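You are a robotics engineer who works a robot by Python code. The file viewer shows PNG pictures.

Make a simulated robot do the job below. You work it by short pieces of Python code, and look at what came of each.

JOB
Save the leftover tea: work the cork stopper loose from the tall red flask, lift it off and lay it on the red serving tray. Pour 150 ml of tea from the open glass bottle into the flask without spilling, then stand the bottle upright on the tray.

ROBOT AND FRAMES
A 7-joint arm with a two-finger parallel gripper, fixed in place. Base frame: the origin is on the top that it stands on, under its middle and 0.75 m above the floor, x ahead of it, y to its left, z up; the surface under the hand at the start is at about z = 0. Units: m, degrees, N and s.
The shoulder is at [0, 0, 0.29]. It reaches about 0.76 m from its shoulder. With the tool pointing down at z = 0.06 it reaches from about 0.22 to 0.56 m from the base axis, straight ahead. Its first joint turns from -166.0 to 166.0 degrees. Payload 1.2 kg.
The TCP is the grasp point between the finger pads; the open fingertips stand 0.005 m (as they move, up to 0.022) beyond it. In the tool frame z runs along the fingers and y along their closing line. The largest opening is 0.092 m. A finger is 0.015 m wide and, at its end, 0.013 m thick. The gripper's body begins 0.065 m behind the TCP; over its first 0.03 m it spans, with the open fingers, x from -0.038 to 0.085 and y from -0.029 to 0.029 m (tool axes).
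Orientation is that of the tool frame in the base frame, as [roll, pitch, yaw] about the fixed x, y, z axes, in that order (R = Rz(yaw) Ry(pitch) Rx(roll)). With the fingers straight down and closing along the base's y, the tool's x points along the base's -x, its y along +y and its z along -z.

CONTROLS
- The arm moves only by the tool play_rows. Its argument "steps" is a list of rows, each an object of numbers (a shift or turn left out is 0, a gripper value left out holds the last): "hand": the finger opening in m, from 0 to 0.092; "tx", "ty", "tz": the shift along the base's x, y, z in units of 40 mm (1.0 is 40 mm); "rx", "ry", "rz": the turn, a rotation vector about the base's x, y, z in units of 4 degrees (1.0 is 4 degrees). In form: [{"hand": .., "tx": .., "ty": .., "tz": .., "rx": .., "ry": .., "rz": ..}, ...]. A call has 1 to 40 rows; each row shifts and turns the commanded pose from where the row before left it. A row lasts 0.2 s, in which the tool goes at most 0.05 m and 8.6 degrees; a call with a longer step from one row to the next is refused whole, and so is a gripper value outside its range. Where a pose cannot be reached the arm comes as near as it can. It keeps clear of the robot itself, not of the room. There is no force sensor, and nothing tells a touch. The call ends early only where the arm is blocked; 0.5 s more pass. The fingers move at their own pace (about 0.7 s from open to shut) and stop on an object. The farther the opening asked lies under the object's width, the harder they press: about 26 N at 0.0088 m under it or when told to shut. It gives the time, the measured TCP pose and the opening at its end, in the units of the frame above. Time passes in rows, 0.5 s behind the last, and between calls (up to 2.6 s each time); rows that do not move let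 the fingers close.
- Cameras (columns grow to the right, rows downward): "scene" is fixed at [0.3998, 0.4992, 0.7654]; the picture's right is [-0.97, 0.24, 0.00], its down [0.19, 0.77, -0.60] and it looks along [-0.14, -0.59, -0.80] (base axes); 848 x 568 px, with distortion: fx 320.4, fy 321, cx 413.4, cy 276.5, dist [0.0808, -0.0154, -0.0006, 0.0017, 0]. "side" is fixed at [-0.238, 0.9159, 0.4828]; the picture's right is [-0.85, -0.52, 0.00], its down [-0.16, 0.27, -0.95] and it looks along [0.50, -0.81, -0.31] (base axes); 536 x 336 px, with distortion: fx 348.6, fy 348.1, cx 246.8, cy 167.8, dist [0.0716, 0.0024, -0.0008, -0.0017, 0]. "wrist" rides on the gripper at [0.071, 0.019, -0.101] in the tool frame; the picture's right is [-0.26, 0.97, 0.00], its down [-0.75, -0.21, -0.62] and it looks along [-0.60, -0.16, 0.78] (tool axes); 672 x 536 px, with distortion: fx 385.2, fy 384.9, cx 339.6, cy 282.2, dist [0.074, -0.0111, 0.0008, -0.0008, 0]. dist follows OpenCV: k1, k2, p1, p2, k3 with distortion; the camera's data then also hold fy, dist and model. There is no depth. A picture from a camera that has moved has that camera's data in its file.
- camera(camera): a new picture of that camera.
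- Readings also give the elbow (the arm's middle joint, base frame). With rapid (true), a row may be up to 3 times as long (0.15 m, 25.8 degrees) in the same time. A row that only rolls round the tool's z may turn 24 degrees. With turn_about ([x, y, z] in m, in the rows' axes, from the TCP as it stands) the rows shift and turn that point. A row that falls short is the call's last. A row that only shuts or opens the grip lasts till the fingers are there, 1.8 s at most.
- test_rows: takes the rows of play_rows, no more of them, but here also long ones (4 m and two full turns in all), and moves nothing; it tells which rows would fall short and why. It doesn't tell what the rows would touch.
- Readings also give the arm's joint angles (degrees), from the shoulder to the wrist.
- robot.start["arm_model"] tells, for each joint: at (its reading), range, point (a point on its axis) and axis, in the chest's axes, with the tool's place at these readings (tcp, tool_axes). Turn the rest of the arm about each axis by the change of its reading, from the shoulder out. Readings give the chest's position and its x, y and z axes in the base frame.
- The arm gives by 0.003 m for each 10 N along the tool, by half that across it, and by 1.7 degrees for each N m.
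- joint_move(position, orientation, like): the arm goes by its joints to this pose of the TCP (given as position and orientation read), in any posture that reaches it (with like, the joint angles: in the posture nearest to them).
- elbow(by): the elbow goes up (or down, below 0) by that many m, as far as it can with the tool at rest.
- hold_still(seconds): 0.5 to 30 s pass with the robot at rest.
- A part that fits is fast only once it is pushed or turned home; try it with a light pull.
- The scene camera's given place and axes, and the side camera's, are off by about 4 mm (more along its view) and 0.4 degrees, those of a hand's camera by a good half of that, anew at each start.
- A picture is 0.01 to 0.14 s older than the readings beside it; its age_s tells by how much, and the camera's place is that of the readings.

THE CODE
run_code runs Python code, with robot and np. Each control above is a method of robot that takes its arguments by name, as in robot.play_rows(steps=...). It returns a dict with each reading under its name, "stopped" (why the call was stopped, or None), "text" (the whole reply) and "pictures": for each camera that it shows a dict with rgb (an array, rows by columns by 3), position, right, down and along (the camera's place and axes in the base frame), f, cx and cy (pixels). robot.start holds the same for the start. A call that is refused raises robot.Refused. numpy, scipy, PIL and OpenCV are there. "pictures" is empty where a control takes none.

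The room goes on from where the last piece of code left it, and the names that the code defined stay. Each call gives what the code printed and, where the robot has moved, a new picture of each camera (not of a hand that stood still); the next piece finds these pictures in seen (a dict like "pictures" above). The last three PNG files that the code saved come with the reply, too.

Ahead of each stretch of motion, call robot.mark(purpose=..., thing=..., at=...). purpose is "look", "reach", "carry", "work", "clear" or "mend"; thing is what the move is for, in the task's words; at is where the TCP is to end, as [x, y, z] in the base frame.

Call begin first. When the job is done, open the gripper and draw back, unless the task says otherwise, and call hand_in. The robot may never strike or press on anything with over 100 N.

Request:
begin()

```text
The code runs in /workdir/runs/start0.
time: 0.0
position: [0.2267, 0.1509, 0.5198]
orientation: [-179.9, 0.1, -179.9]
finger_gap: 0.092
joint angles: [-30.4, 1.5, 3.3, 64.7, -0.4, 113.8, 34.1]
elbow: [0.0328, 0.0197, 0.5766]
chest position: [0.0003, 0.0001, 0.2907]
chest axes: [[1.0, 0.0, 0.0], [0.0, 1.0, 0.0], [0.0, 0.0, 1.0]]
at 0 s; pictures: scene, wrist, side
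```

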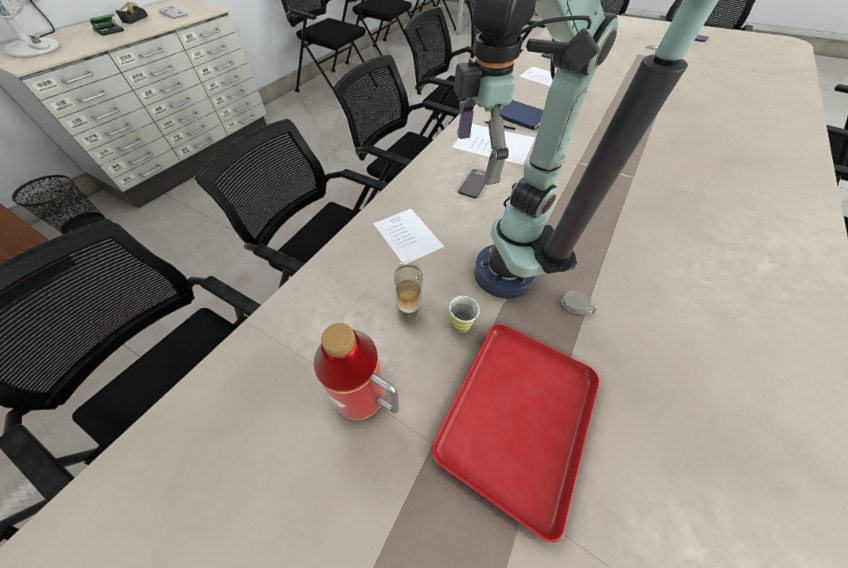

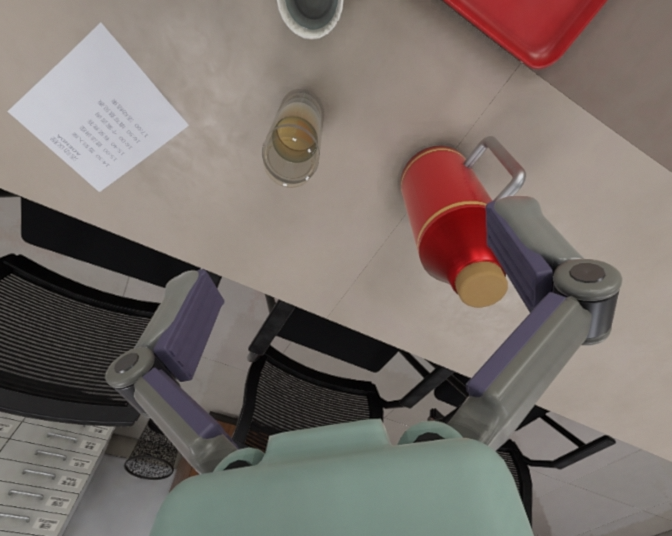

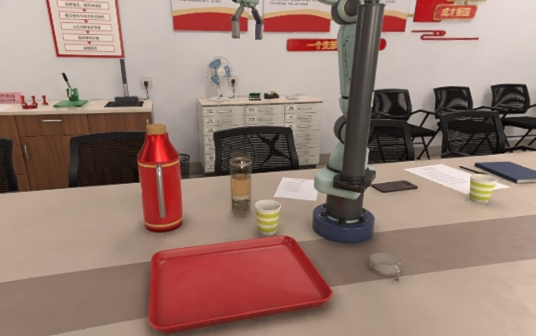

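```python
import cv2, json
from PIL import Image
print(robot.start.keys())
for k,v in robot.start.items():
    if k!='pictures': print(k, v)
for n,p in robot.start['pictures'].items():
    print(n,{k:(v if k!='rgb' else v.shape) for k,v in p.items()})
P0=robot.start['pictures']
def crop(p,box,s,name):
    im=Image.fromarray(p['rgb'].astype(np.uint8)).crop(box)
    im=im.resize((int(im.width*s),int(im.height*s)),Image.BICUBIC); im.save(name)
crop(P0['scene'],(295,240,505,440),5,'a.png')
crop(P0['side'],(120,110,310,250),6,'b.png')
crop(P0['wrist'],(240,0,560,320),3.5,'c.png')
```

```text
dict_keys(['stopped', 'text', 'time', 'position', 'orientation', 'finger_gap', 'joint angles', 'elbow', 'chest position', 'chest axes', 'pictures', 'arm_model'])
stopped None
text time: 0.0
position: [0.2267, 0.1509, 0.5198]
orientation: [-179.9, 0.1, -179.9]
finger_gap: 0.092
joint angles: [-30.4, 1.5, 3.3, 64.7, -0.4, 113.8, 34.1]
elbow: [0.0328, 0.0197, 0.5766]
chest position: [0.0003, 0.0001, 0.2907]
chest axes: [[1.0, 0.0, 0.0], [0.0, 1.0, 0.0], [0.0, 0.0, 1.0]]
time 0.0
position [0.2267, 0.1509, 0.5198]
orientation [-179.9, 0.1, -179.9]
finger_gap 0.092
joint angles [-30.4, 1.5, 3.3, 64.7, -0.4, 113.8, 34.1]
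elbow [0.0328, 0.0197, 0.5766]
chest position [0.0003, 0.0001, 0.2907]
chest axes [[1.0, 0.0, 0.0], [0.0, 1.0, 0.0], [0.0, 0.0, 1.0]]
arm_model {'at': [-30.39, 1.48, 3.29, 64.74, -0.39, 113.76, 34.06], 'range': [[-164.0, 164.0], [-84.0, 118.0], [-147.0, 147.0], [2.0, 147.0], [-84.0, 84.0], [-115.0, 115.0], [-172.0, 172.0]], 'point': [[0.0, 0.0, -0.1], [0.0, 0.0, 0.0], [0.0019, 0.0011, 0.087], [0.0314, 0.0204, 0.2892], [0.1859, 0.1232, 0.4037], [0.2269, 0.1509, 0.4255], [0.2269, 0.1508, 0.3555]], 'axis': [[0.0, 0.0, -1.0], [-0.5059, 0.8626, 0.0], [0.0223, 0.0131, 0.9997], [-0.5545, 0.8322, 0.0015], [0.3348, 0.2247, -0.9151], [-0.5598, 0.8286, -0.0013], [0.0009, -0.0009, -1.0]], 'slides': [False, False, False, False, False, False, False], 'tcp': [0.227, 0.1507, 0.2295], 'tool_axes': [[-1.0, 0.0003, -0.0009], [0.0003, 1.0, -0.0009], [0.0009, -0.0009, -1.0]]}
scene {'position': array([0.3998, 0.4992, 0.7654]), 'right': array([-0.9717,  0.2364,  0.    ]), 'down': array([ 0.1885,  0.7748, -0.6035]), 'along': array([-0.1426, -0.5864, -0.7974]), 'f': 320.4, 'cx': 413.4, 'cy': 276.5, 'fy': 321.0, 'dist': array([ 0.0808, -0.0154, -0.0006,  0.0017,  0.    ]), 'model': 'radial', 'age_s': 0.023, 'rgb': (568, 848, 3)}
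wrist {'position': array([0.1563, 0.1714, 0.6205]), 'right': array([2.608e-01, 9.654e-01, 6.000e-04]), 'down': array([ 0.753 , -0.2038,  0.6257]), 'along': array([ 0.6042, -0.1628, -0.7801]), 'f': 385.2, 'cx': 339.6, 'cy': 282.2, 'fy': 384.9, 'dist': array([ 0.074 , -0.0111,  0.0008, -0.0008,  0.    ]), 'model': 'radial', 'age_s': 0.05, 'rgb': (536, 672, 3)}
side {'position': array([-0.238 ,  0.9159,  0.4828]), 'right': array([-0.8525, -0.5227,  0.    ]), 'down': array([-0.1637,  0.2671, -0.9497]), 'along': array([ 0.4964, -0.8096, -0.3133]), 'f': 348.6, 'cx': 246.8, 'cy': 167.8, 'fy': 348.1, 'dist': array([ 0.0716,  0.0024, -0.0008, -0.0017,  0.    ]), 'model': 'radial', 'age_s': 0.051, 'rgb': (336, 536, 3)}
at 0 s; pictures: a.png, b.png, c.png
```

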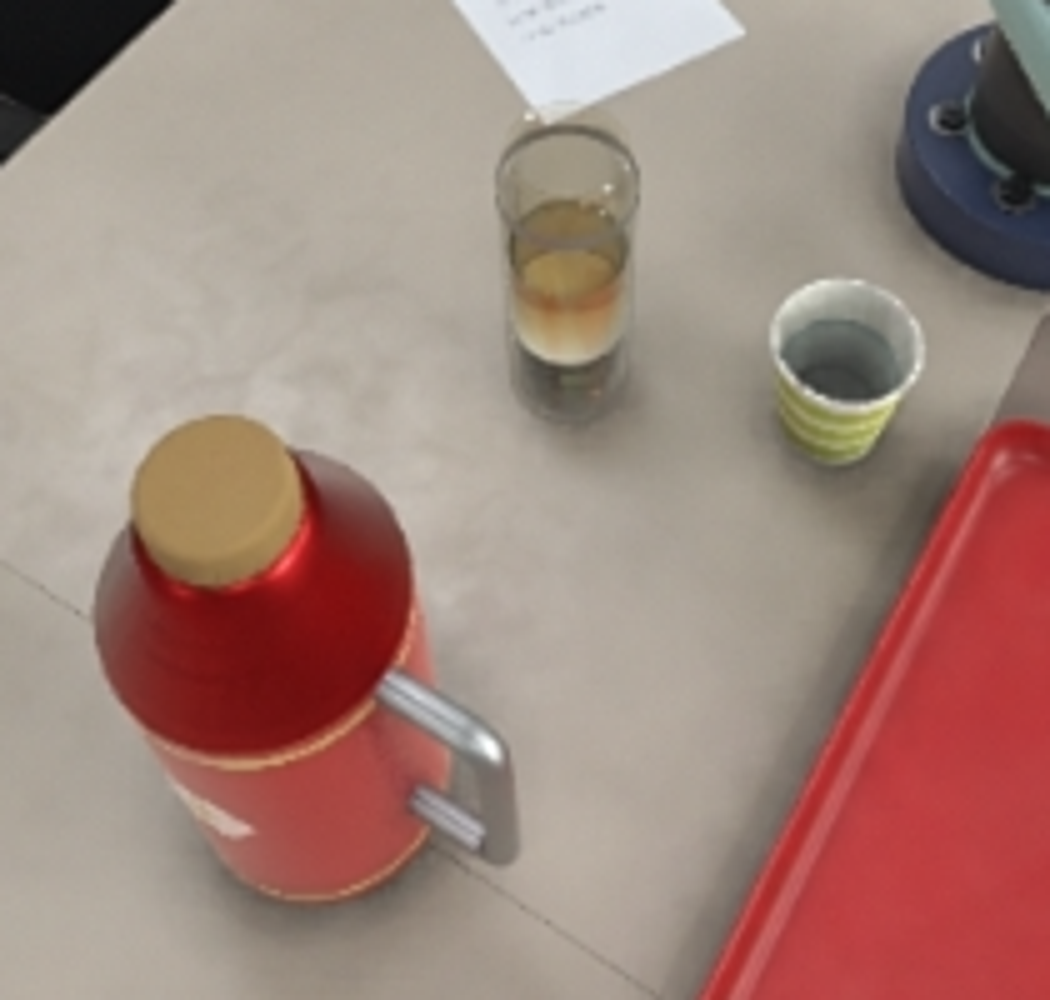

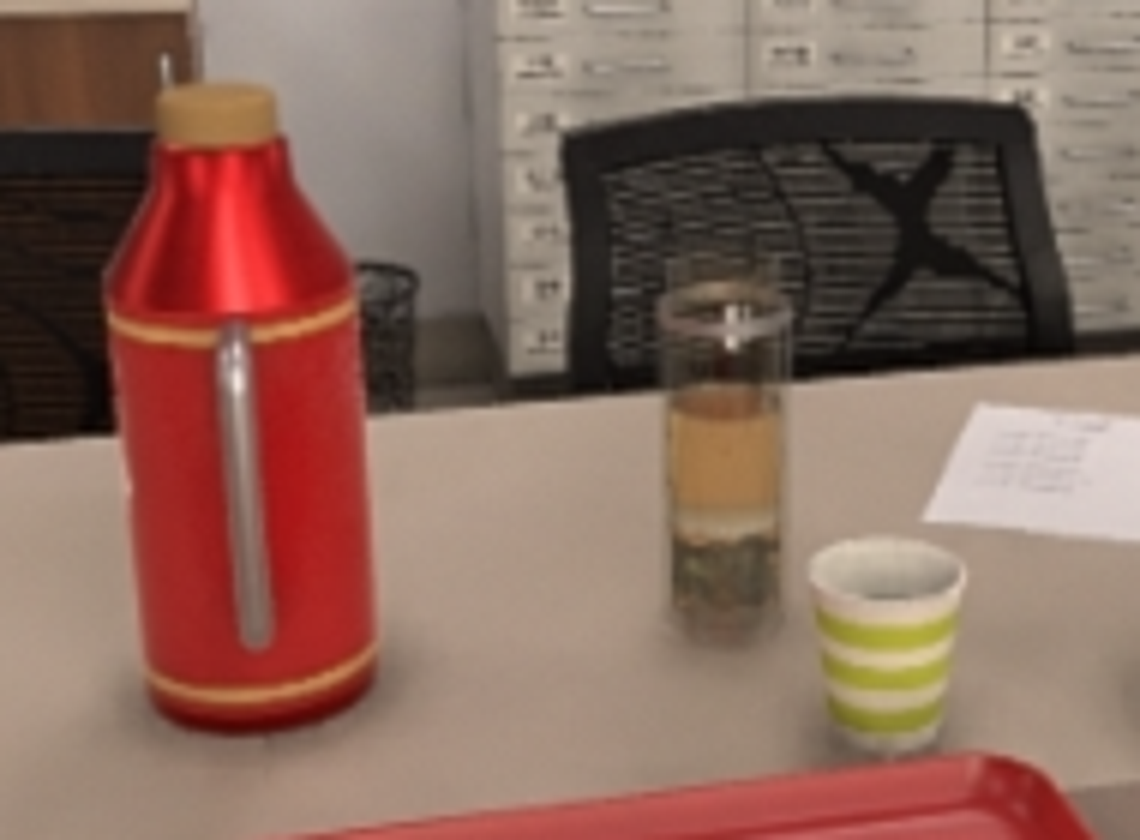

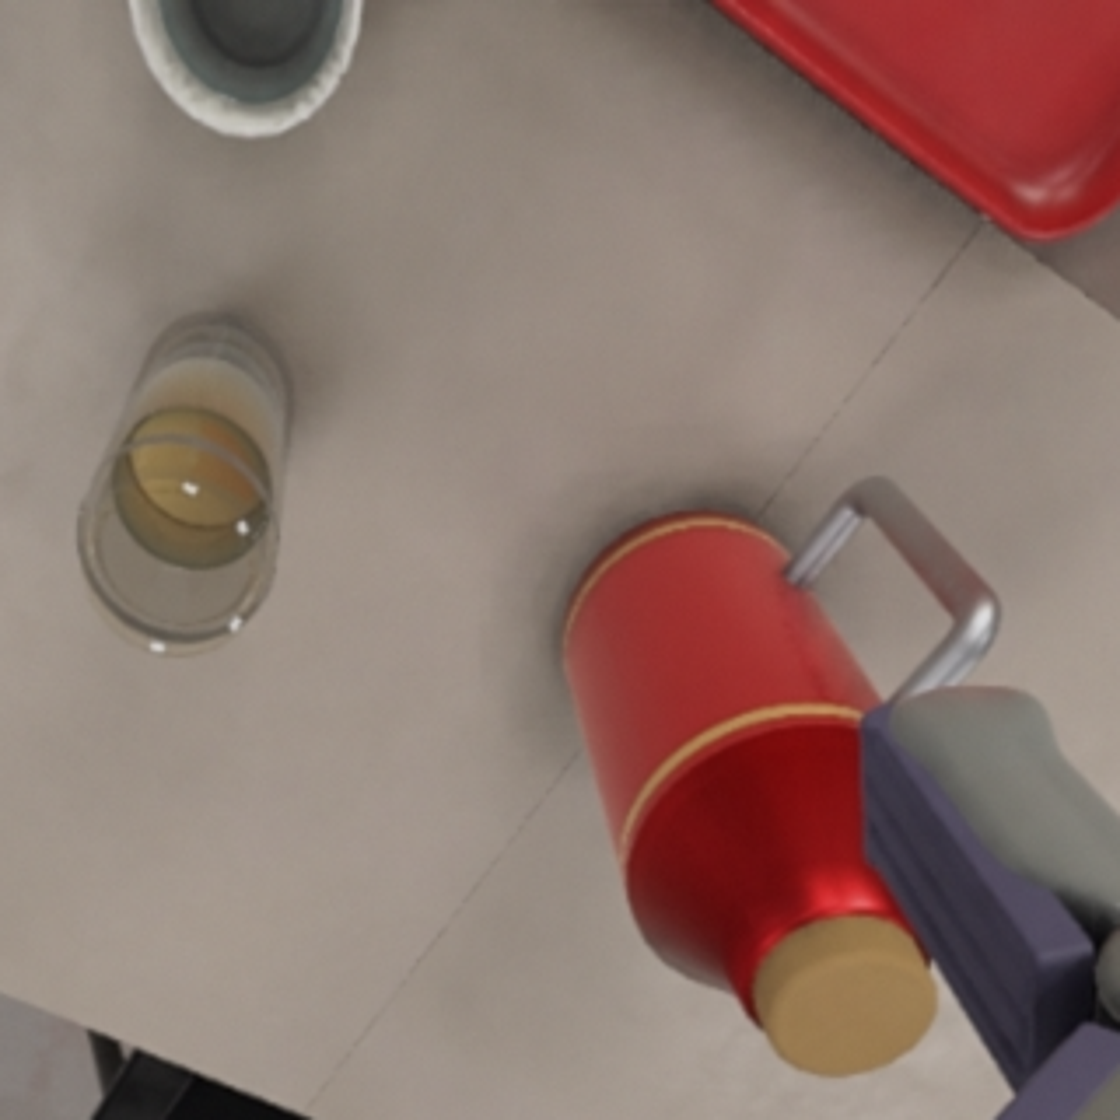

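```python
from scipy.spatial.transform import Rotation as Rot
from scipy.optimize import least_squares
def K(p): return np.array([[p['f'],0,p['cx']],[0,p.get('fy',p['f']),p['cy']],[0,0,1.]])
def Rc(p):
    M=np.array([p['right'],p['down'],p['along']],float)
    u,s,vt=np.linalg.svd(M); return u@vt
def ray(p,uv):
    n=cv2.undistortPoints(np.array([[uv]],float),K(p),np.array(p['dist'],float))[0,0]
    d=Rc(p).T@np.array([n[0],n[1],1]); return np.array(p['position']),d/np.linalg.norm(d)
def proj(p,X):
    X=np.atleast_2d(X).astype(float); c=(X-np.array(p['position']))@Rc(p).T
    return cv2.projectPoints(c,np.zeros(3),np.zeros(3),K(p),np.array(p['dist'],float))[0][:,0]
def onz(p,uv,z):
    o,d=ray(p,uv); return o+d*(z-o[2])/d[2]
def tri(obs):
    A=np.zeros((3,3));b=np.zeros(3)
    for p,uv in obs:
        o,d=ray(p,uv);M=np.eye(3)-np.outer(d,d);A+=M;b+=M@o
    X=np.linalg.solve(A,b)
    return X,[np.round(proj(p,X)[0]-uv,1) for p,uv in obs]
def uc(box,s,x,y): return (box[0]+x/s-0.5,box[1]+y/s-0.5)
A=lambda x,y:(P0['scene'],uc((295,240),5,x,y))
B=lambda x,y:(P0['side'],uc((120,110),6,x,y))
C=lambda x,y:(P0['wrist'],uc((240,0),3.5,x,y))
np.set_printoptions(precision=4,suppress=True,linewidth=160)
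print('cork top',tri([A(214,487),B(217,95),C(848,1011)]))
print('bottle ring',tri([A(568,186),B(726,309),C(178,540)]))
print('tea surface',tri([A(568,256),B(724,403),C(191,488)]))
print('cup top',tri([A(847,345),B(888,569)]))
for uv in [(497,323),(602,372),(556,545),(430,455)]:
    print(onz(P0['scene'],uv,0.02))
for uv in [(152,252),(292,235),(334,296),(148,331)]:
    print(onz(P0['side'],uv,0.02))
crop(P0['scene'],(385,252,435,332),13,'a.png')
crop(P0['side'],(220,140,262,225),13,'b.png')
crop(P0['wrist'],(252,80,334,196),9,'c.png')
```

```text
cork top (array([0.46  , 0.2474, 0.2959]), [array([2.1, 2.2]), array([-0. , -0.3]), array([-2.7,  3.1])])
bottle ring (array([0.3042, 0.0685, 0.1741]), [array([1.4, 2. ]), array([-0.1, -0.5]), array([-3. ,  2.9])])
tea surface (array([0.3051, 0.0695, 0.1227]), [array([1.4, 1.1]), array([-0.1, -0.1]), array([-1.6,  2.9])])
cup top (array([0.1796, 0.1227, 0.0805]), [array([-0.2,  0.3]), array([ 0.3, -0.2])])
[0.0904 0.1504 0.02  ]
[-0.0926  0.3241  0.02  ]
[0.1652 0.5736 0.02  ]
[0.341  0.3979 0.02  ]
[0.3495 0.3982 0.02  ]
[0.0928 0.1455 0.02  ]
[-0.0793  0.3247  0.02  ]
[0.1679 0.5812 0.02  ]
at 0 s; pictures: a.png, b.png, c.png
```

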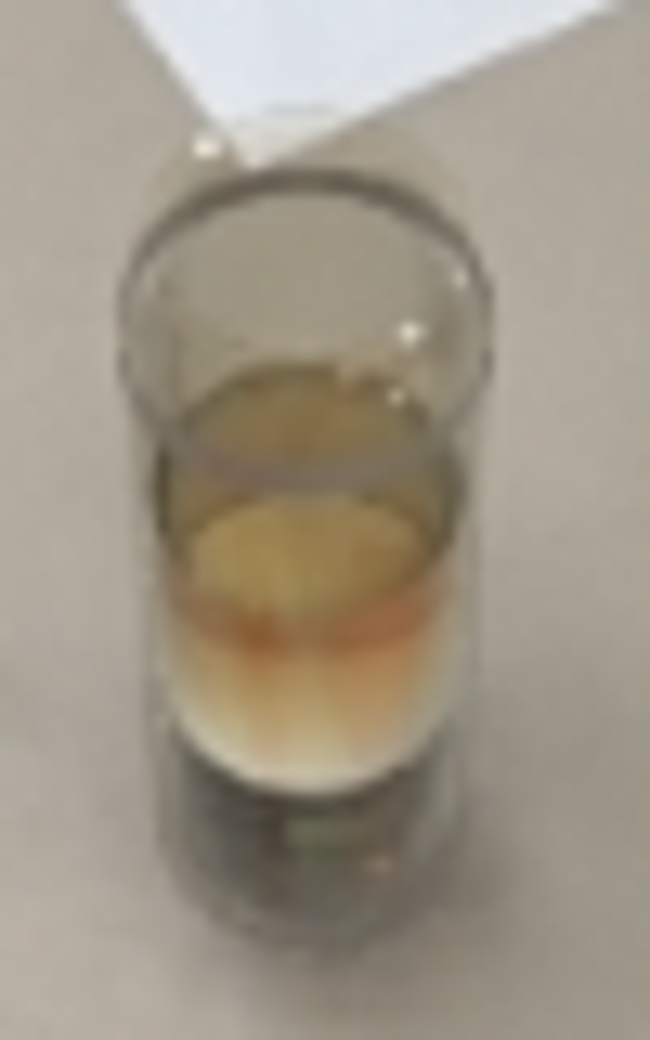

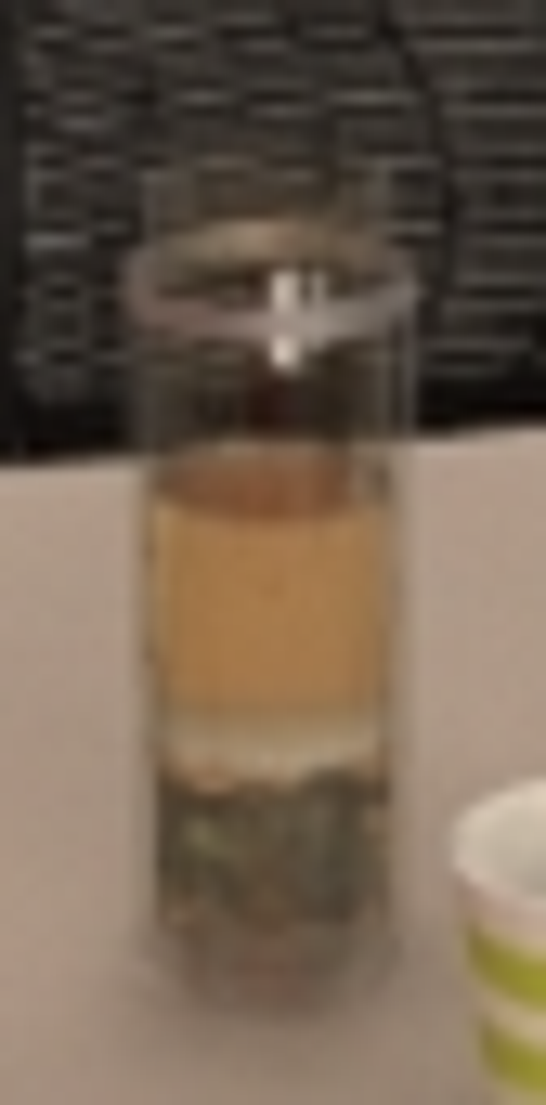

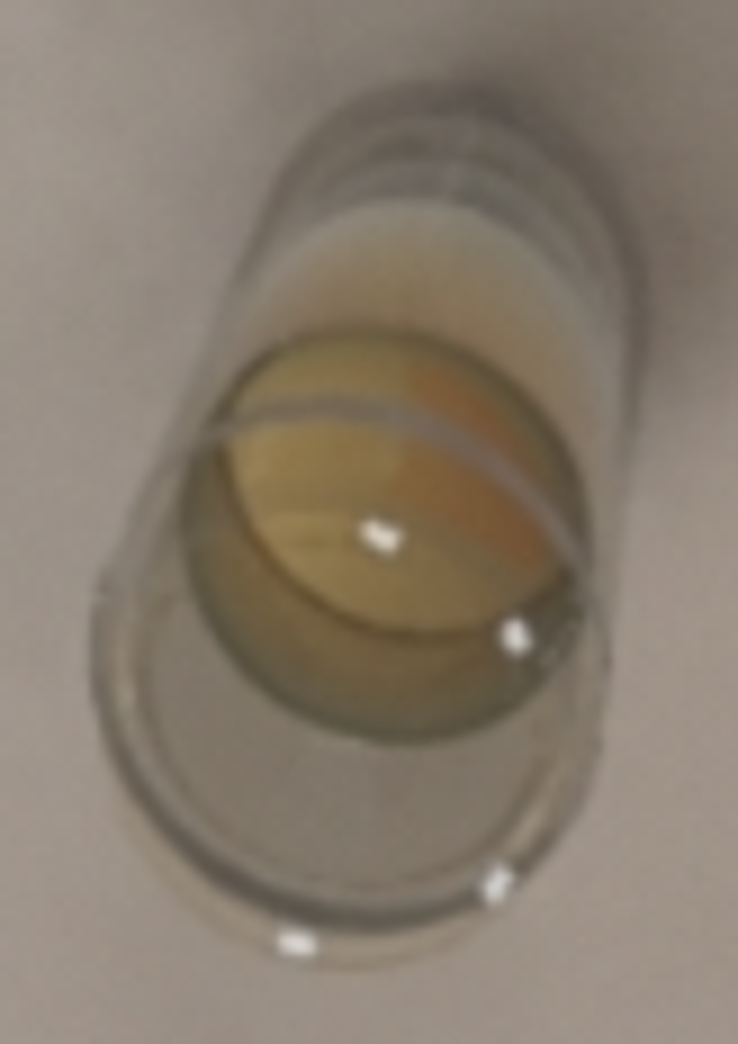

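```python
crop(P0['scene'],(360,190,550,310),6,'a.png')
crop(P0['side'],(260,165,410,255),8,'b.png')
crop(P0['wrist'],(0,10,200,200),5,'c.png')
```

```text
at 0 s; pictures: a.png, b.png, c.png
```

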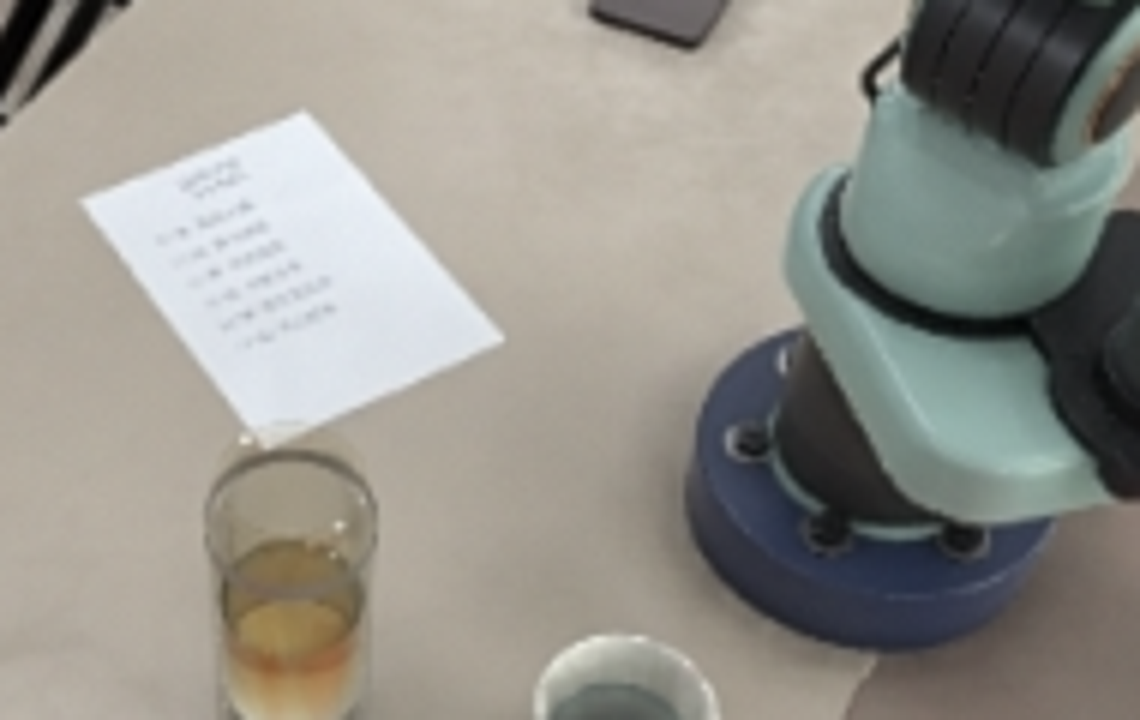

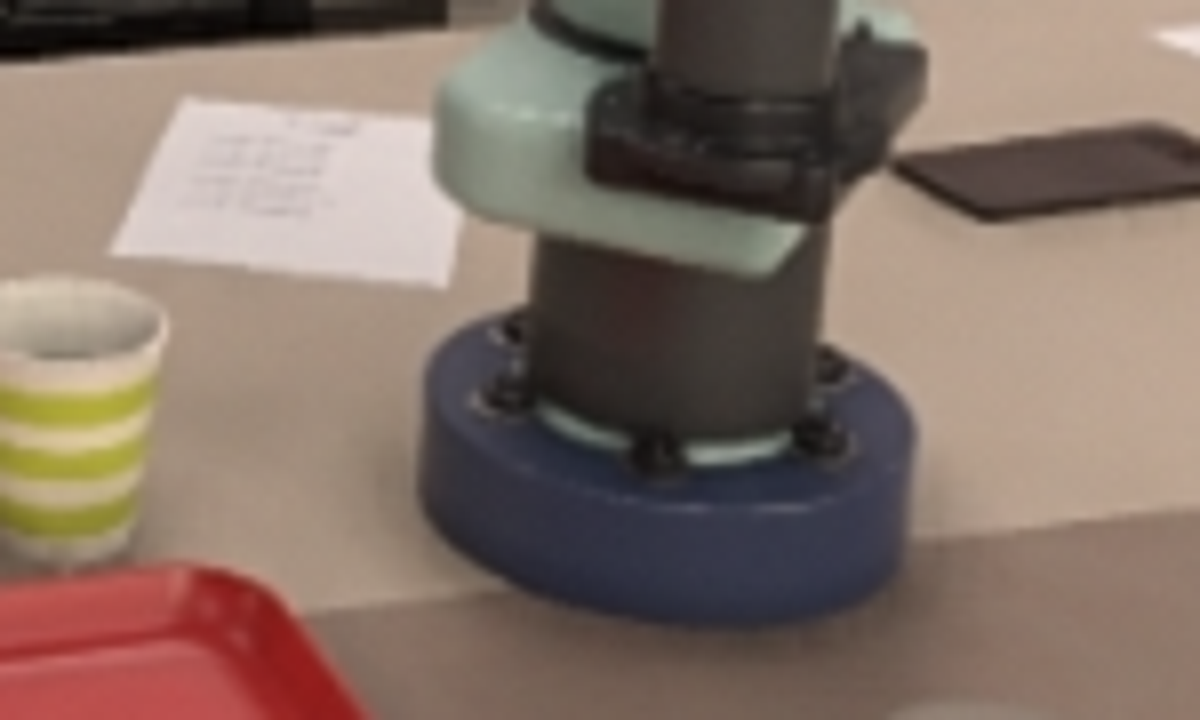

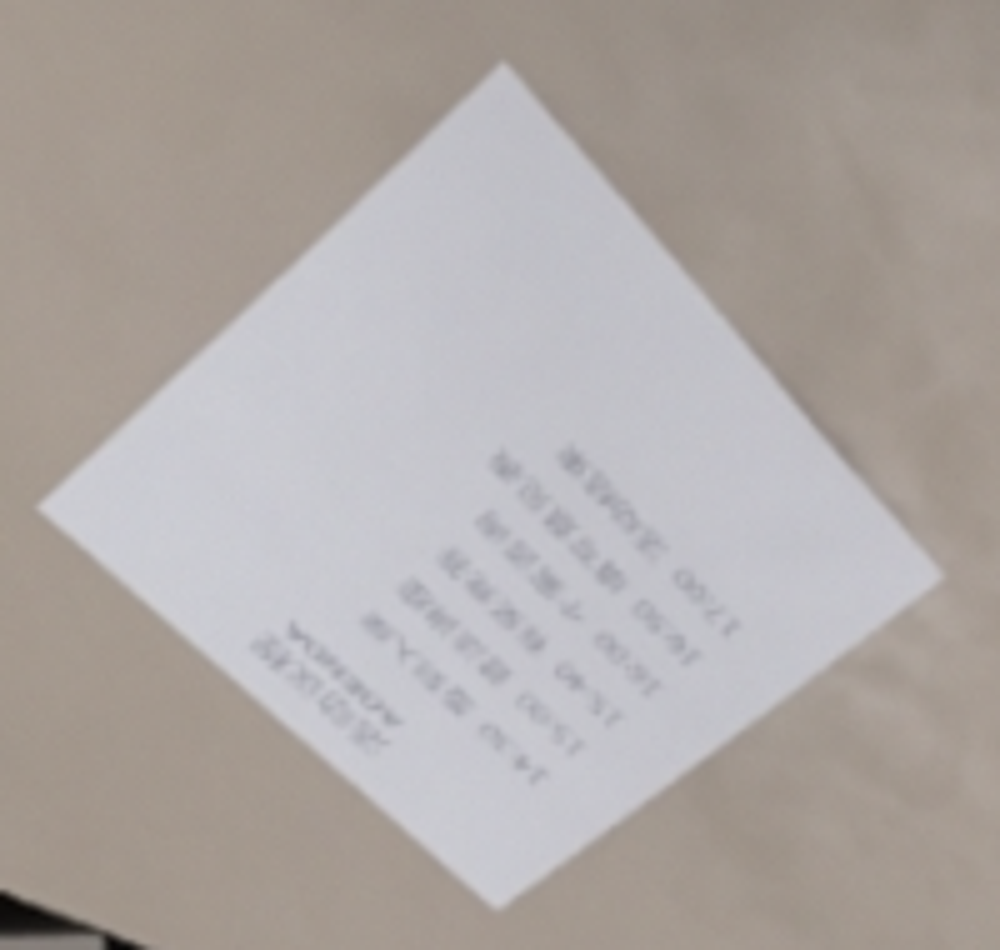

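```python
a2=lambda x,y:uc((360,190),6,x,y); b2=lambda x,y:uc((260,165),8,x,y); c2=lambda x,y:uc((0,10),5,x,y)
pts={
'TL':dict(scene=a2(79,203),side=b2(186,97),wrist=c2(498,911)),
'TR':dict(scene=a2(305,109),wrist=c2(35,508)),
'BR':dict(scene=a2(506,340),side=b2(447,289),wrist=c2(504,59)),
'BL':dict(scene=a2(266,449),side=b2(109,254),wrist=c2(946,577)),
'cork':dict(scene=A(214,487)[1],side=B(217,95)[1],wrist=C(848,1011)[1]),
'ring':dict(scene=uc((385,252),13,305,330),side=uc((220,140),13,272,280),wrist=uc((252,80),9,350,665)),
'tea':dict(scene=uc((385,252),13,308,505),side=uc((220,140),13,270,482),wrist=uc((252,80),9,388,535)),
'cup':dict(scene=A(847,345)[1],side=B(888,569)[1]),
}
flat={'TL','TR','BR','BL'}
basebot=[('scene',a2(*q)) for q in [(690,520),(722,573),(790,625),(880,650),(960,638)]]+[('side',b2(*q)) for q in [(440,535),(520,585),(620,613),(720,623),(830,612),(895,572)]]
basetop=[('scene',a2(*q)) for q in [(698,420),(722,368),(780,332),(900,598)]]+[('side',b2(*q)) for q in [(715,510),(450,340),(890,385)]]
def adj(p,x):
    q=dict(p); R=Rc(p); q['position']=np.array(p['position'])+R.T@x[:3]
    R2=Rot.from_rotvec(x[3:6]).as_matrix()@R
    q['right'],q['down'],q['along']=R2; return q
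names=['scene','side','wrist']; keys=list(pts)
X0=[tri([(P0[c],uv) for c,uv in pts[k].items()])[0] for k in keys]
print(dict(zip(keys,X0)))
def res(x):
    cams={n:adj(P0[n],x[6*i:6*i+6]) for i,n in enumerate(names)}
    r=[]
    for i,n in enumerate(names):
        s=0.6 if n=='wrist' else 1
        r+=list(x[6*i:6*i+3]/(np.array([.0025,.0025,.004])*s))+list(x[6*i+3:6*i+6]/(np.radians(.3)*s))
    for j,k in enumerate(keys):
        X=x[20+3*j:23+3*j]
        for c,uv in pts[k].items(): r+=list((proj(cams[c],X)[0]-uv)/(0.3 if k in flat else 0.5))
        if k in flat: r.append((X[2]-0.0005)/0.0007)
    for c,uv in basebot: r.append((np.linalg.norm(onz(cams[c],uv,0)[:2])-x[18])/0.002)
    for c,uv in basetop: r.append((np.linalg.norm(onz(cams[c],uv,x[19])[:2])-x[18])/0.003)
    return np.array(r)
s=least_squares(res,np.r_[np.zeros(18),.09,.04,np.ravel(X0)],x_scale=0.01)
print(s.cost,len(s.fun)); x=s.x
for i,n in enumerate(names): print(n,x[6*i:6*i+3],np.degrees(x[6*i+3:6*i+6]))
print(x[18:20]); 
for j,k in enumerate(keys): print(k,x[20+3*j:23+3*j])
print(np.round(s.fun,1))
CAL={n:x[6*i:6*i+6].copy() for i,n in enumerate(names)}
def cal(S): return {n:adj(S[n],CAL[n]) for n in S}
Q0=cal(P0)
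```

```text
{'TL': array([ 0.3419, -0.3073,  0.0009]), 'TR': array([ 0.2026, -0.3374,  0.0164]), 'BR': array([ 0.1387, -0.1492,  0.0013]), 'BL': array([ 0.2796, -0.1056,  0.0021]), 'cork': array([0.46  , 0.2474, 0.2959]), 'ring': array([0.3043, 0.0686, 0.1738]), 'tea': array([0.3048, 0.0698, 0.1235]), 'cup': array([0.1796, 0.1227, 0.0805])}
12.111218912295733 84
scene [0.0023 0.0017 0.0025] [ 0.3445 -0.2591 -0.0423]
side [ 0.0016  0.0015 -0.0034] [0.0023 0.0349 0.0198]
wrist [-0.0008  0.0008 -0.0009] [-0.012   0.2381 -0.0927]
[0.0837 0.0427]
TL [ 0.3382 -0.3037  0.0004]
TR [ 0.1971 -0.3475  0.0005]
BR [ 0.1353 -0.1466  0.0002]
BL [ 0.2768 -0.1034  0.0005]
cork [0.4584 0.2482 0.2943]
ring [0.3019 0.07   0.1716]
tea [0.3025 0.0705 0.1206]
cup [0.1757 0.1303 0.0813]
[ 0.9  0.7  0.6  1.1 -0.9 -0.1  0.6  0.6 -0.8  0.   0.1  0.1 -0.6  0.5 -0.4 -0.1  1.3 -0.5  0.3 -1.  -1.4  0.3 -0.  -0.3 -0.2  0.   0.4 -0.1  0.1  0.1  0.3
  0.2  0.6 -0.9  0.2  0.1 -0.4 -0.5  1.1 -0.2 -0.8 -0.4 -0.3 -0.   0.2  0.4  0.4 -0.1 -0.1  0.2  0.4  0.2  0.1  0.1 -0.1  0.3  0.  -1.1  0.1  0.8  0.4  0.1
  0.2 -0.5 -0.5  0.3 -0.2 -0.9 -0.5  0.5  0.9  1.1  0.4 -0.6 -0.9 -0.3 -0.3  0.3  0.5  0.3  0.3 -0.   0.1 -0.2]
at 0 s; pictures: none, as the robot has not moved
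```

```python
def circ(c,r,n=90,ax=(0,0,1)):
    ax=np.array(ax,float);ax/=np.linalg.norm(ax)
    u=np.cross(ax,[0.3,0.9,0.1]);u/=np.linalg.norm(u);v=np.cross(ax,u)
    t=np.linspace(0,2*np.pi,n+1)[:,None]
    return np.array(c)+r*(np.cos(t)*u+np.sin(t)*v)
def over(p,box,s,curves,name=None,gain=1.0,dots=True):
    im=np.array(Image.fromarray(np.clip(p['rgb']*gain,0,255).astype(np.uint8)).crop(box).resize((int((box[2]-box[0])*s),int((box[3]-box[1])*s)),Image.BICUBIC))
    cols=[(0,255,0),(0,255,255),(255,255,0),(0,0,255),(255,0,255)]
    for i,c in enumerate(curves):
        uv=(proj(p,c)+0.5-np.array(box[:2]))*s
        for q in uv:
            if np.all(np.abs(q)<1e4): cv2.circle(im,(int(q[0]),int(q[1])),1,cols[i%5],-1)
    if name: Image.fromarray(im).save(name)
    return im
def hcat(ims,name):
    h=max(i.shape[0] for i in ims)
    Image.fromarray(np.hstack([np.pad(i,((0,h-i.shape[0]),(0,4),(0,0))) for i in ims])).save(name)
F=np.array([0.4584,0.2482]); Bc=np.array([0.3022,0.0702])
cv=[circ([*F,z],r,50) for z,r in [(0.2943,0.023),(0.272,0.026),(0.197,0.057),(0.018,0.057)]]
hcat([over(Q0['scene'],(305,315,405,430),6,cv),over(Q0['side'],(128,115,192,240),7,cv)],'a.png')
over(Q0['wrist'],(390,130,540,315),6,cv,'b.png')
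cv=[circ([*Bc,z],r,40) for z,r in [(0.19,0.027),(0.1716,0.032),(0.1206,0.027),(0.0,0.031)]]
hcat([over(Q0['scene'],(385,252,435,332),10,cv),over(Q0['side'],(220,140,262,225),10,cv),over(Q0['wrist'],(252,80,334,196),7,cv)],'c.png')
```

```text
at 0 s; pictures: a.png, b.png, c.png
```

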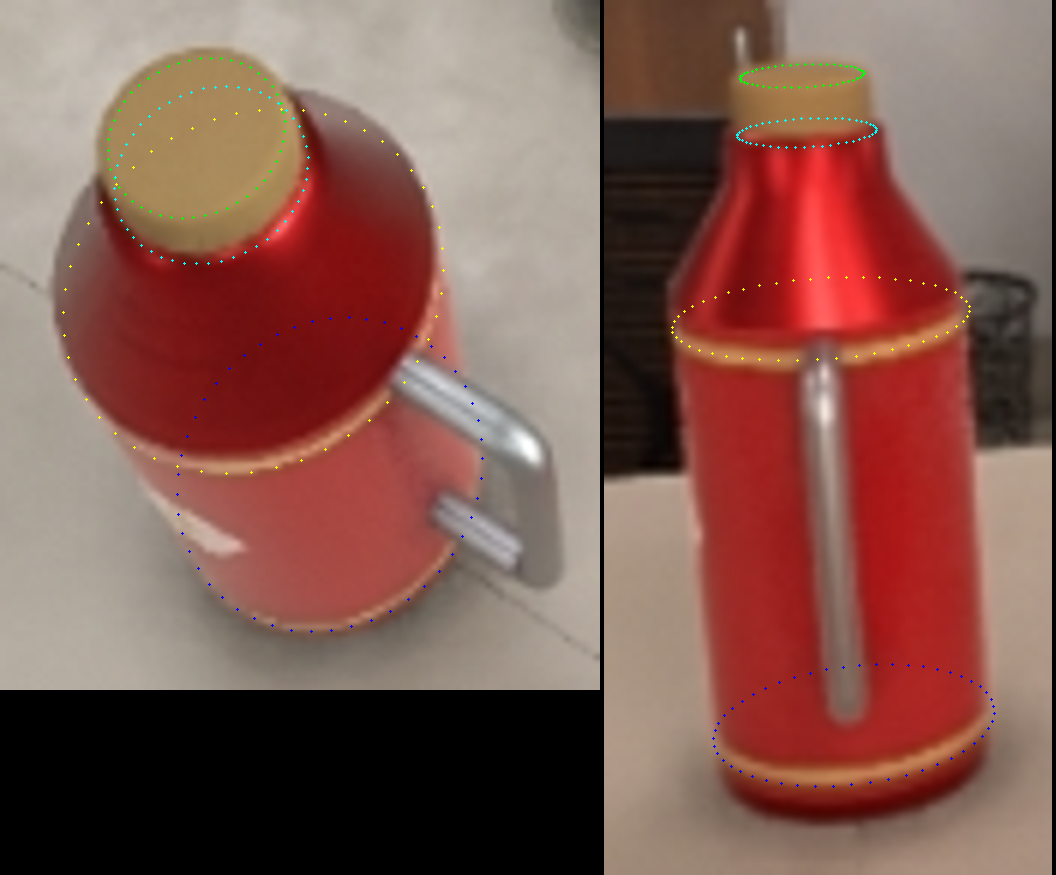

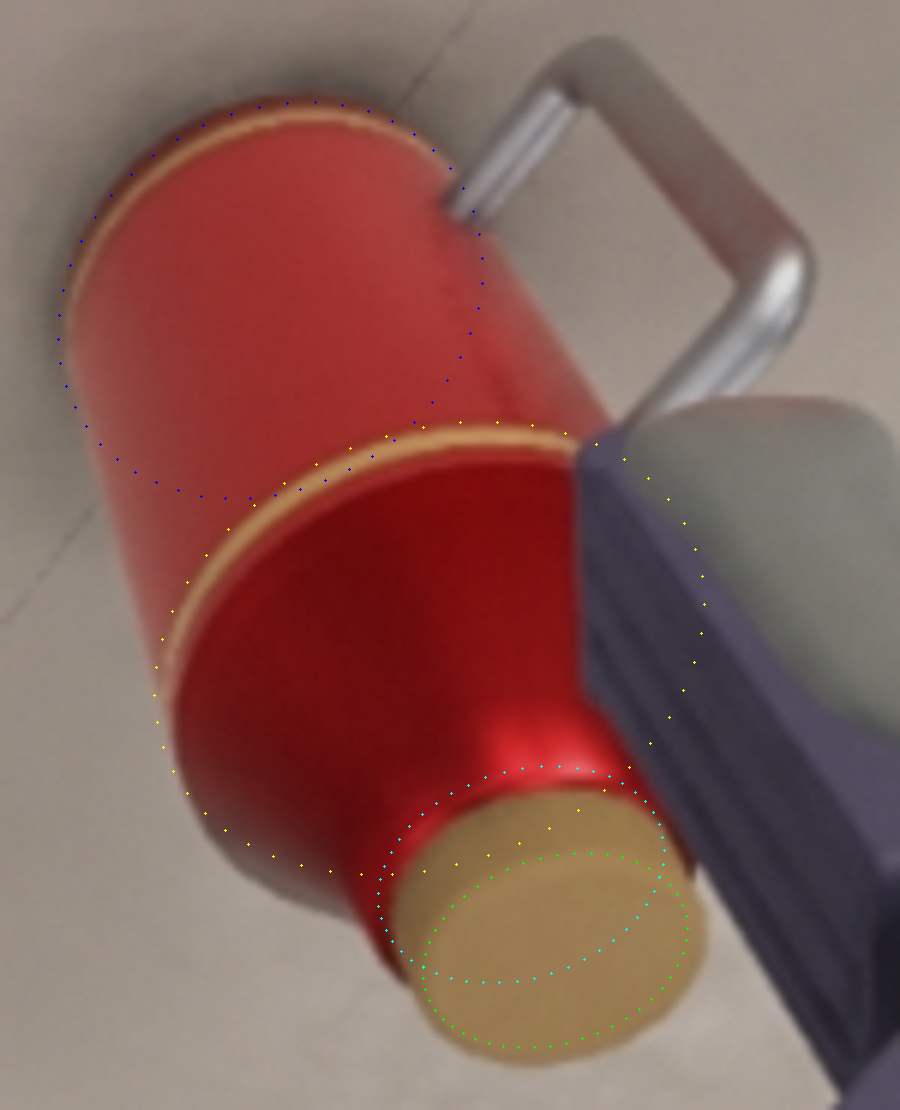

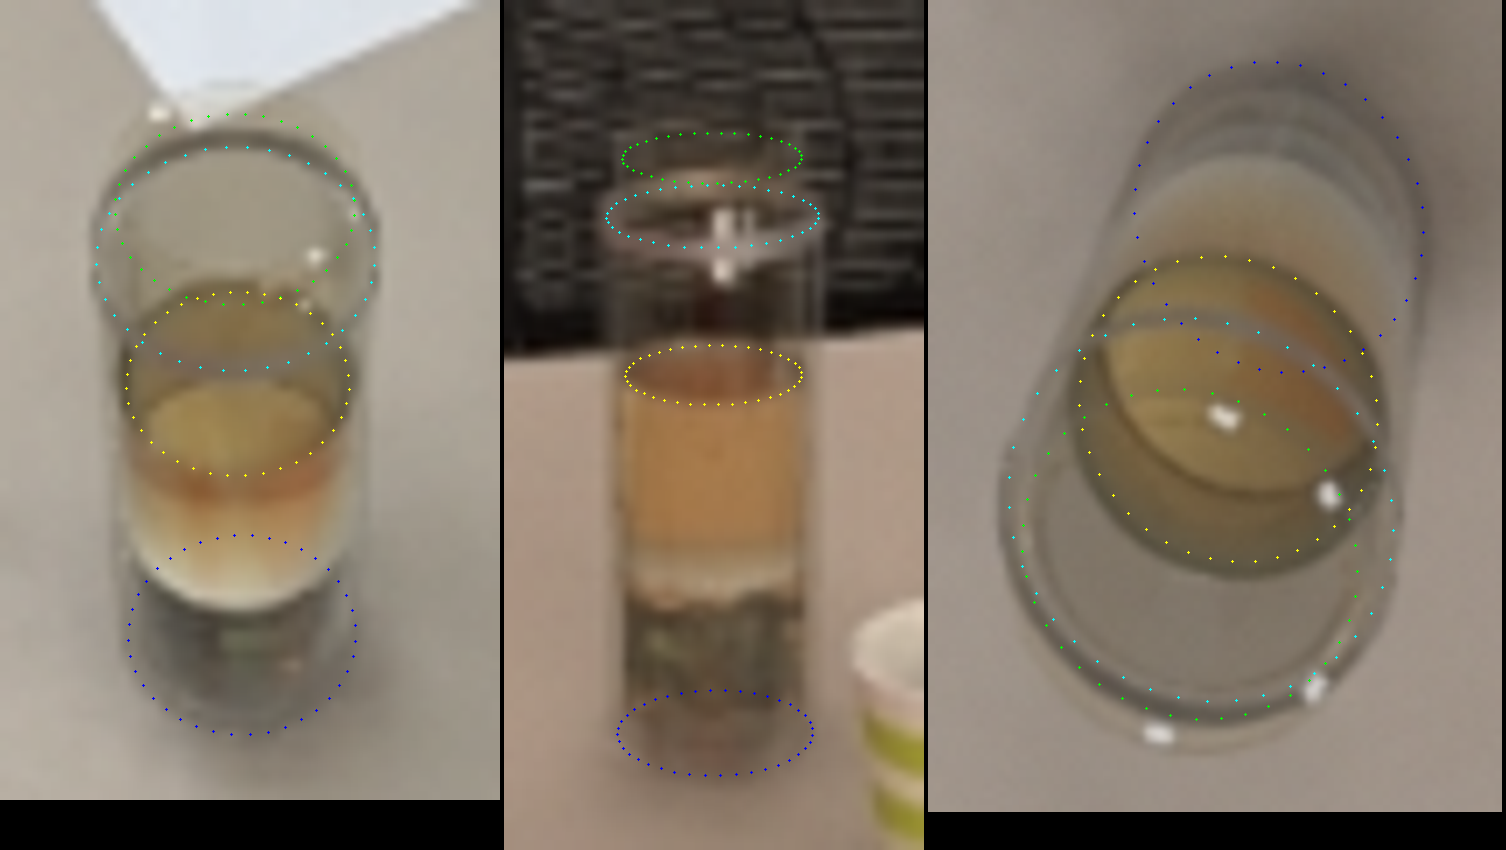

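```python
AM=robot.start['arm_model']; q0=np.array(AM['at']); RG=np.array(AM['range']); CH=np.array([0,0,0.2905])
PT=np.array(AM['point']); AX=np.array(AM['axis']); AX/=np.linalg.norm(AX,axis=1)[:,None]
T0=np.array(AM['tcp']); TA=np.array(AM['tool_axes']).T
def rod(a,t):
    Kx=np.array([[0,-a[2],a[1]],[a[2],0,-a[0]],[-a[1],a[0],0]]); return np.eye(3)+np.sin(t)*Kx+(1-np.cos(t))*Kx@Kx
def fk(q,full=False):
    R=np.eye(3);t=np.zeros(3);P=[];AXS=[]
    for i in range(7):
        P.append(R@PT[i]+t+CH);AXS.append(R@AX[i])
        Ri=rod(AX[i],np.radians(q[i]-q0[i])); t=t+R@(PT[i]-Ri@PT[i]); R=R@Ri
    p=R@T0+t+CH
    return (p,R@TA,np.array(P),np.array(AXS)) if full else (p,R@TA)
def ik(p,R,qs,w=0.002,it=60):
    q=np.array(qs,float)
    for _ in range(it):
        pp,RR,P,AXS=fk(q,True)
        e=np.r_[p-pp,0.2*Rot.from_matrix(R@RR.T).as_rotvec()]
        if np.linalg.norm(e)<2e-5: break
        J=np.vstack([np.cross(AXS,pp-P).T,0.2*AXS.T])
        free=np.ones(7)
        for k in range(3):
            Jf=J*free; dq=Jf.T@np.linalg.solve(Jf@Jf.T+1e-4*np.eye(6),e)
            hit=((q<=RG[:,0]+1e-6)&(dq<0))|((q>=RG[:,1]-1e-6)&(dq>0))
            if not hit.any(): break
            free[hit]=0
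        dq=np.degrees(dq); m=np.abs(dq).max()
        if m>15: dq*=15/m
        q=np.clip(q+dq,RG[:,0],RG[:,1])
    return q,np.linalg.norm(e)
def ori(az,pitch,camup=False):
    # tool z points to azimuth az, pitch degrees below the horizon; camera below/inside by default
    a,b=np.radians([az,pitch]); z=np.array([np.cos(a)*np.cos(b),np.sin(a)*np.cos(b),-np.sin(b)])
    y=np.array([-np.sin(a),np.cos(a),0])*(-1 if camup else 1); return np.c_[np.cross(y,z),y,z]
def Rof(r): return Rot.from_euler('xyz',r['orientation'],degrees=True).as_matrix()
def row(p0,R0,p1,R1,hand=None):
    t=(np.array(p1)-p0)/0.04; r=np.degrees(Rot.from_matrix(R1@R0.T).as_rotvec())/4
    d=dict(tx=t[0],ty=t[1],tz=t[2],rx=r[0],ry=r[1],rz=r[2]); d={k:float(v) for k,v in d.items()}
    if hand is not None: d['hand']=float(hand)
    return d
p_c=np.array(robot.start['position']);R_c=Rof(robot.start)
for pit in (90,80,70):
    for z in (0.295,0.35):
        print(pit,z,ik(np.r_[F,z],ori(28.4,pit),q0))
r=robot.test_rows(steps=[row(p_c,R_c,np.r_[F,0.35],ori(28.4,72)),row(np.r_[F,0.35],np.eye(3),np.r_[F,0.295],np.eye(3))]);print(r)
# the mast
for a,b in [((557,255),(351,185)),((665,62),(375,0))]:
    o1,d1=ray(Q0['scene'],a);o2,d2=ray(Q0['side'],b)
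    t=np.linalg.solve(np.c_[d1[:2],-d2[:2]],(o2-o1)[:2]);print(o1+t[0]*d1,o2+t[1]*d2)
for uv in [(497,323),(602,372),(556,545),(430,455)]: print(onz(Q0['scene'],uv,0.02))
print('handle',tri([(Q0['scene'],A(495,755)[1]),(Q0['side'],B(233,360)[1]),(Q0['wrist'],C(980,612)[1])]))
crop(P0['scene'],(420,0,740,320),3.3,'a.png'); crop(P0['side'],(210,0,420,130),5,'b.png')
```

```text
90 0.295 (array([-27.1099,  56.4102,   1.488 ,  26.1064,  -9.4287,  97.5811,   8.8893]), np.float64(1.651623214598196e-05))
90 0.35 (array([-28.4244,  51.4438,   0.007 ,  25.1515,  -0.0207, 101.2517,   0.0581]), np.float64(0.013937290905210401))
80 0.295 (array([-29.4537,  42.4083,  -6.3351,  53.1548, -17.636 ,  73.862 ,  14.1544]), np.float64(9.491294441737901e-06))
80 0.35 (array([-26.8225,  44.9401,  -0.2346,  36.7398, -15.425 ,  88.2487,  13.7383]), np.float64(1.532855125394433e-05))
70 0.295 (array([-36.2188,  34.6058, -17.0126,  69.6468, -19.7039,  55.0473,  13.7306]), np.float64(1.2528679458914041e-06))
70 0.35 (array([-32.6775,  34.2026, -13.289 ,  57.9619, -23.9631,  66.5881,  18.378 ]), np.float64(4.0960864538055516e-06))
{'stopped': None, 'text': 'every row is in reach', 'every row is in reach': '', 'pictures': {}}
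[-0.0405  0.1062  0.194 ] [-0.0405  0.1062  0.1753]
[-0.0453  0.0962  0.5709] [-0.0453  0.0962  0.5799]
[0.0877 0.1589 0.02  ]
[-0.0945  0.3319  0.02  ]
[0.1626 0.5794 0.02  ]
[0.3374 0.4039 0.02  ]
handle (array([0.3869, 0.3195, 0.1995]), [array([-0.1, -0.7]), array([0.5, 0.6]), array([1.8, 1. ])])
at 0 s; pictures: scene, wrist, side, a.png, b.png
```

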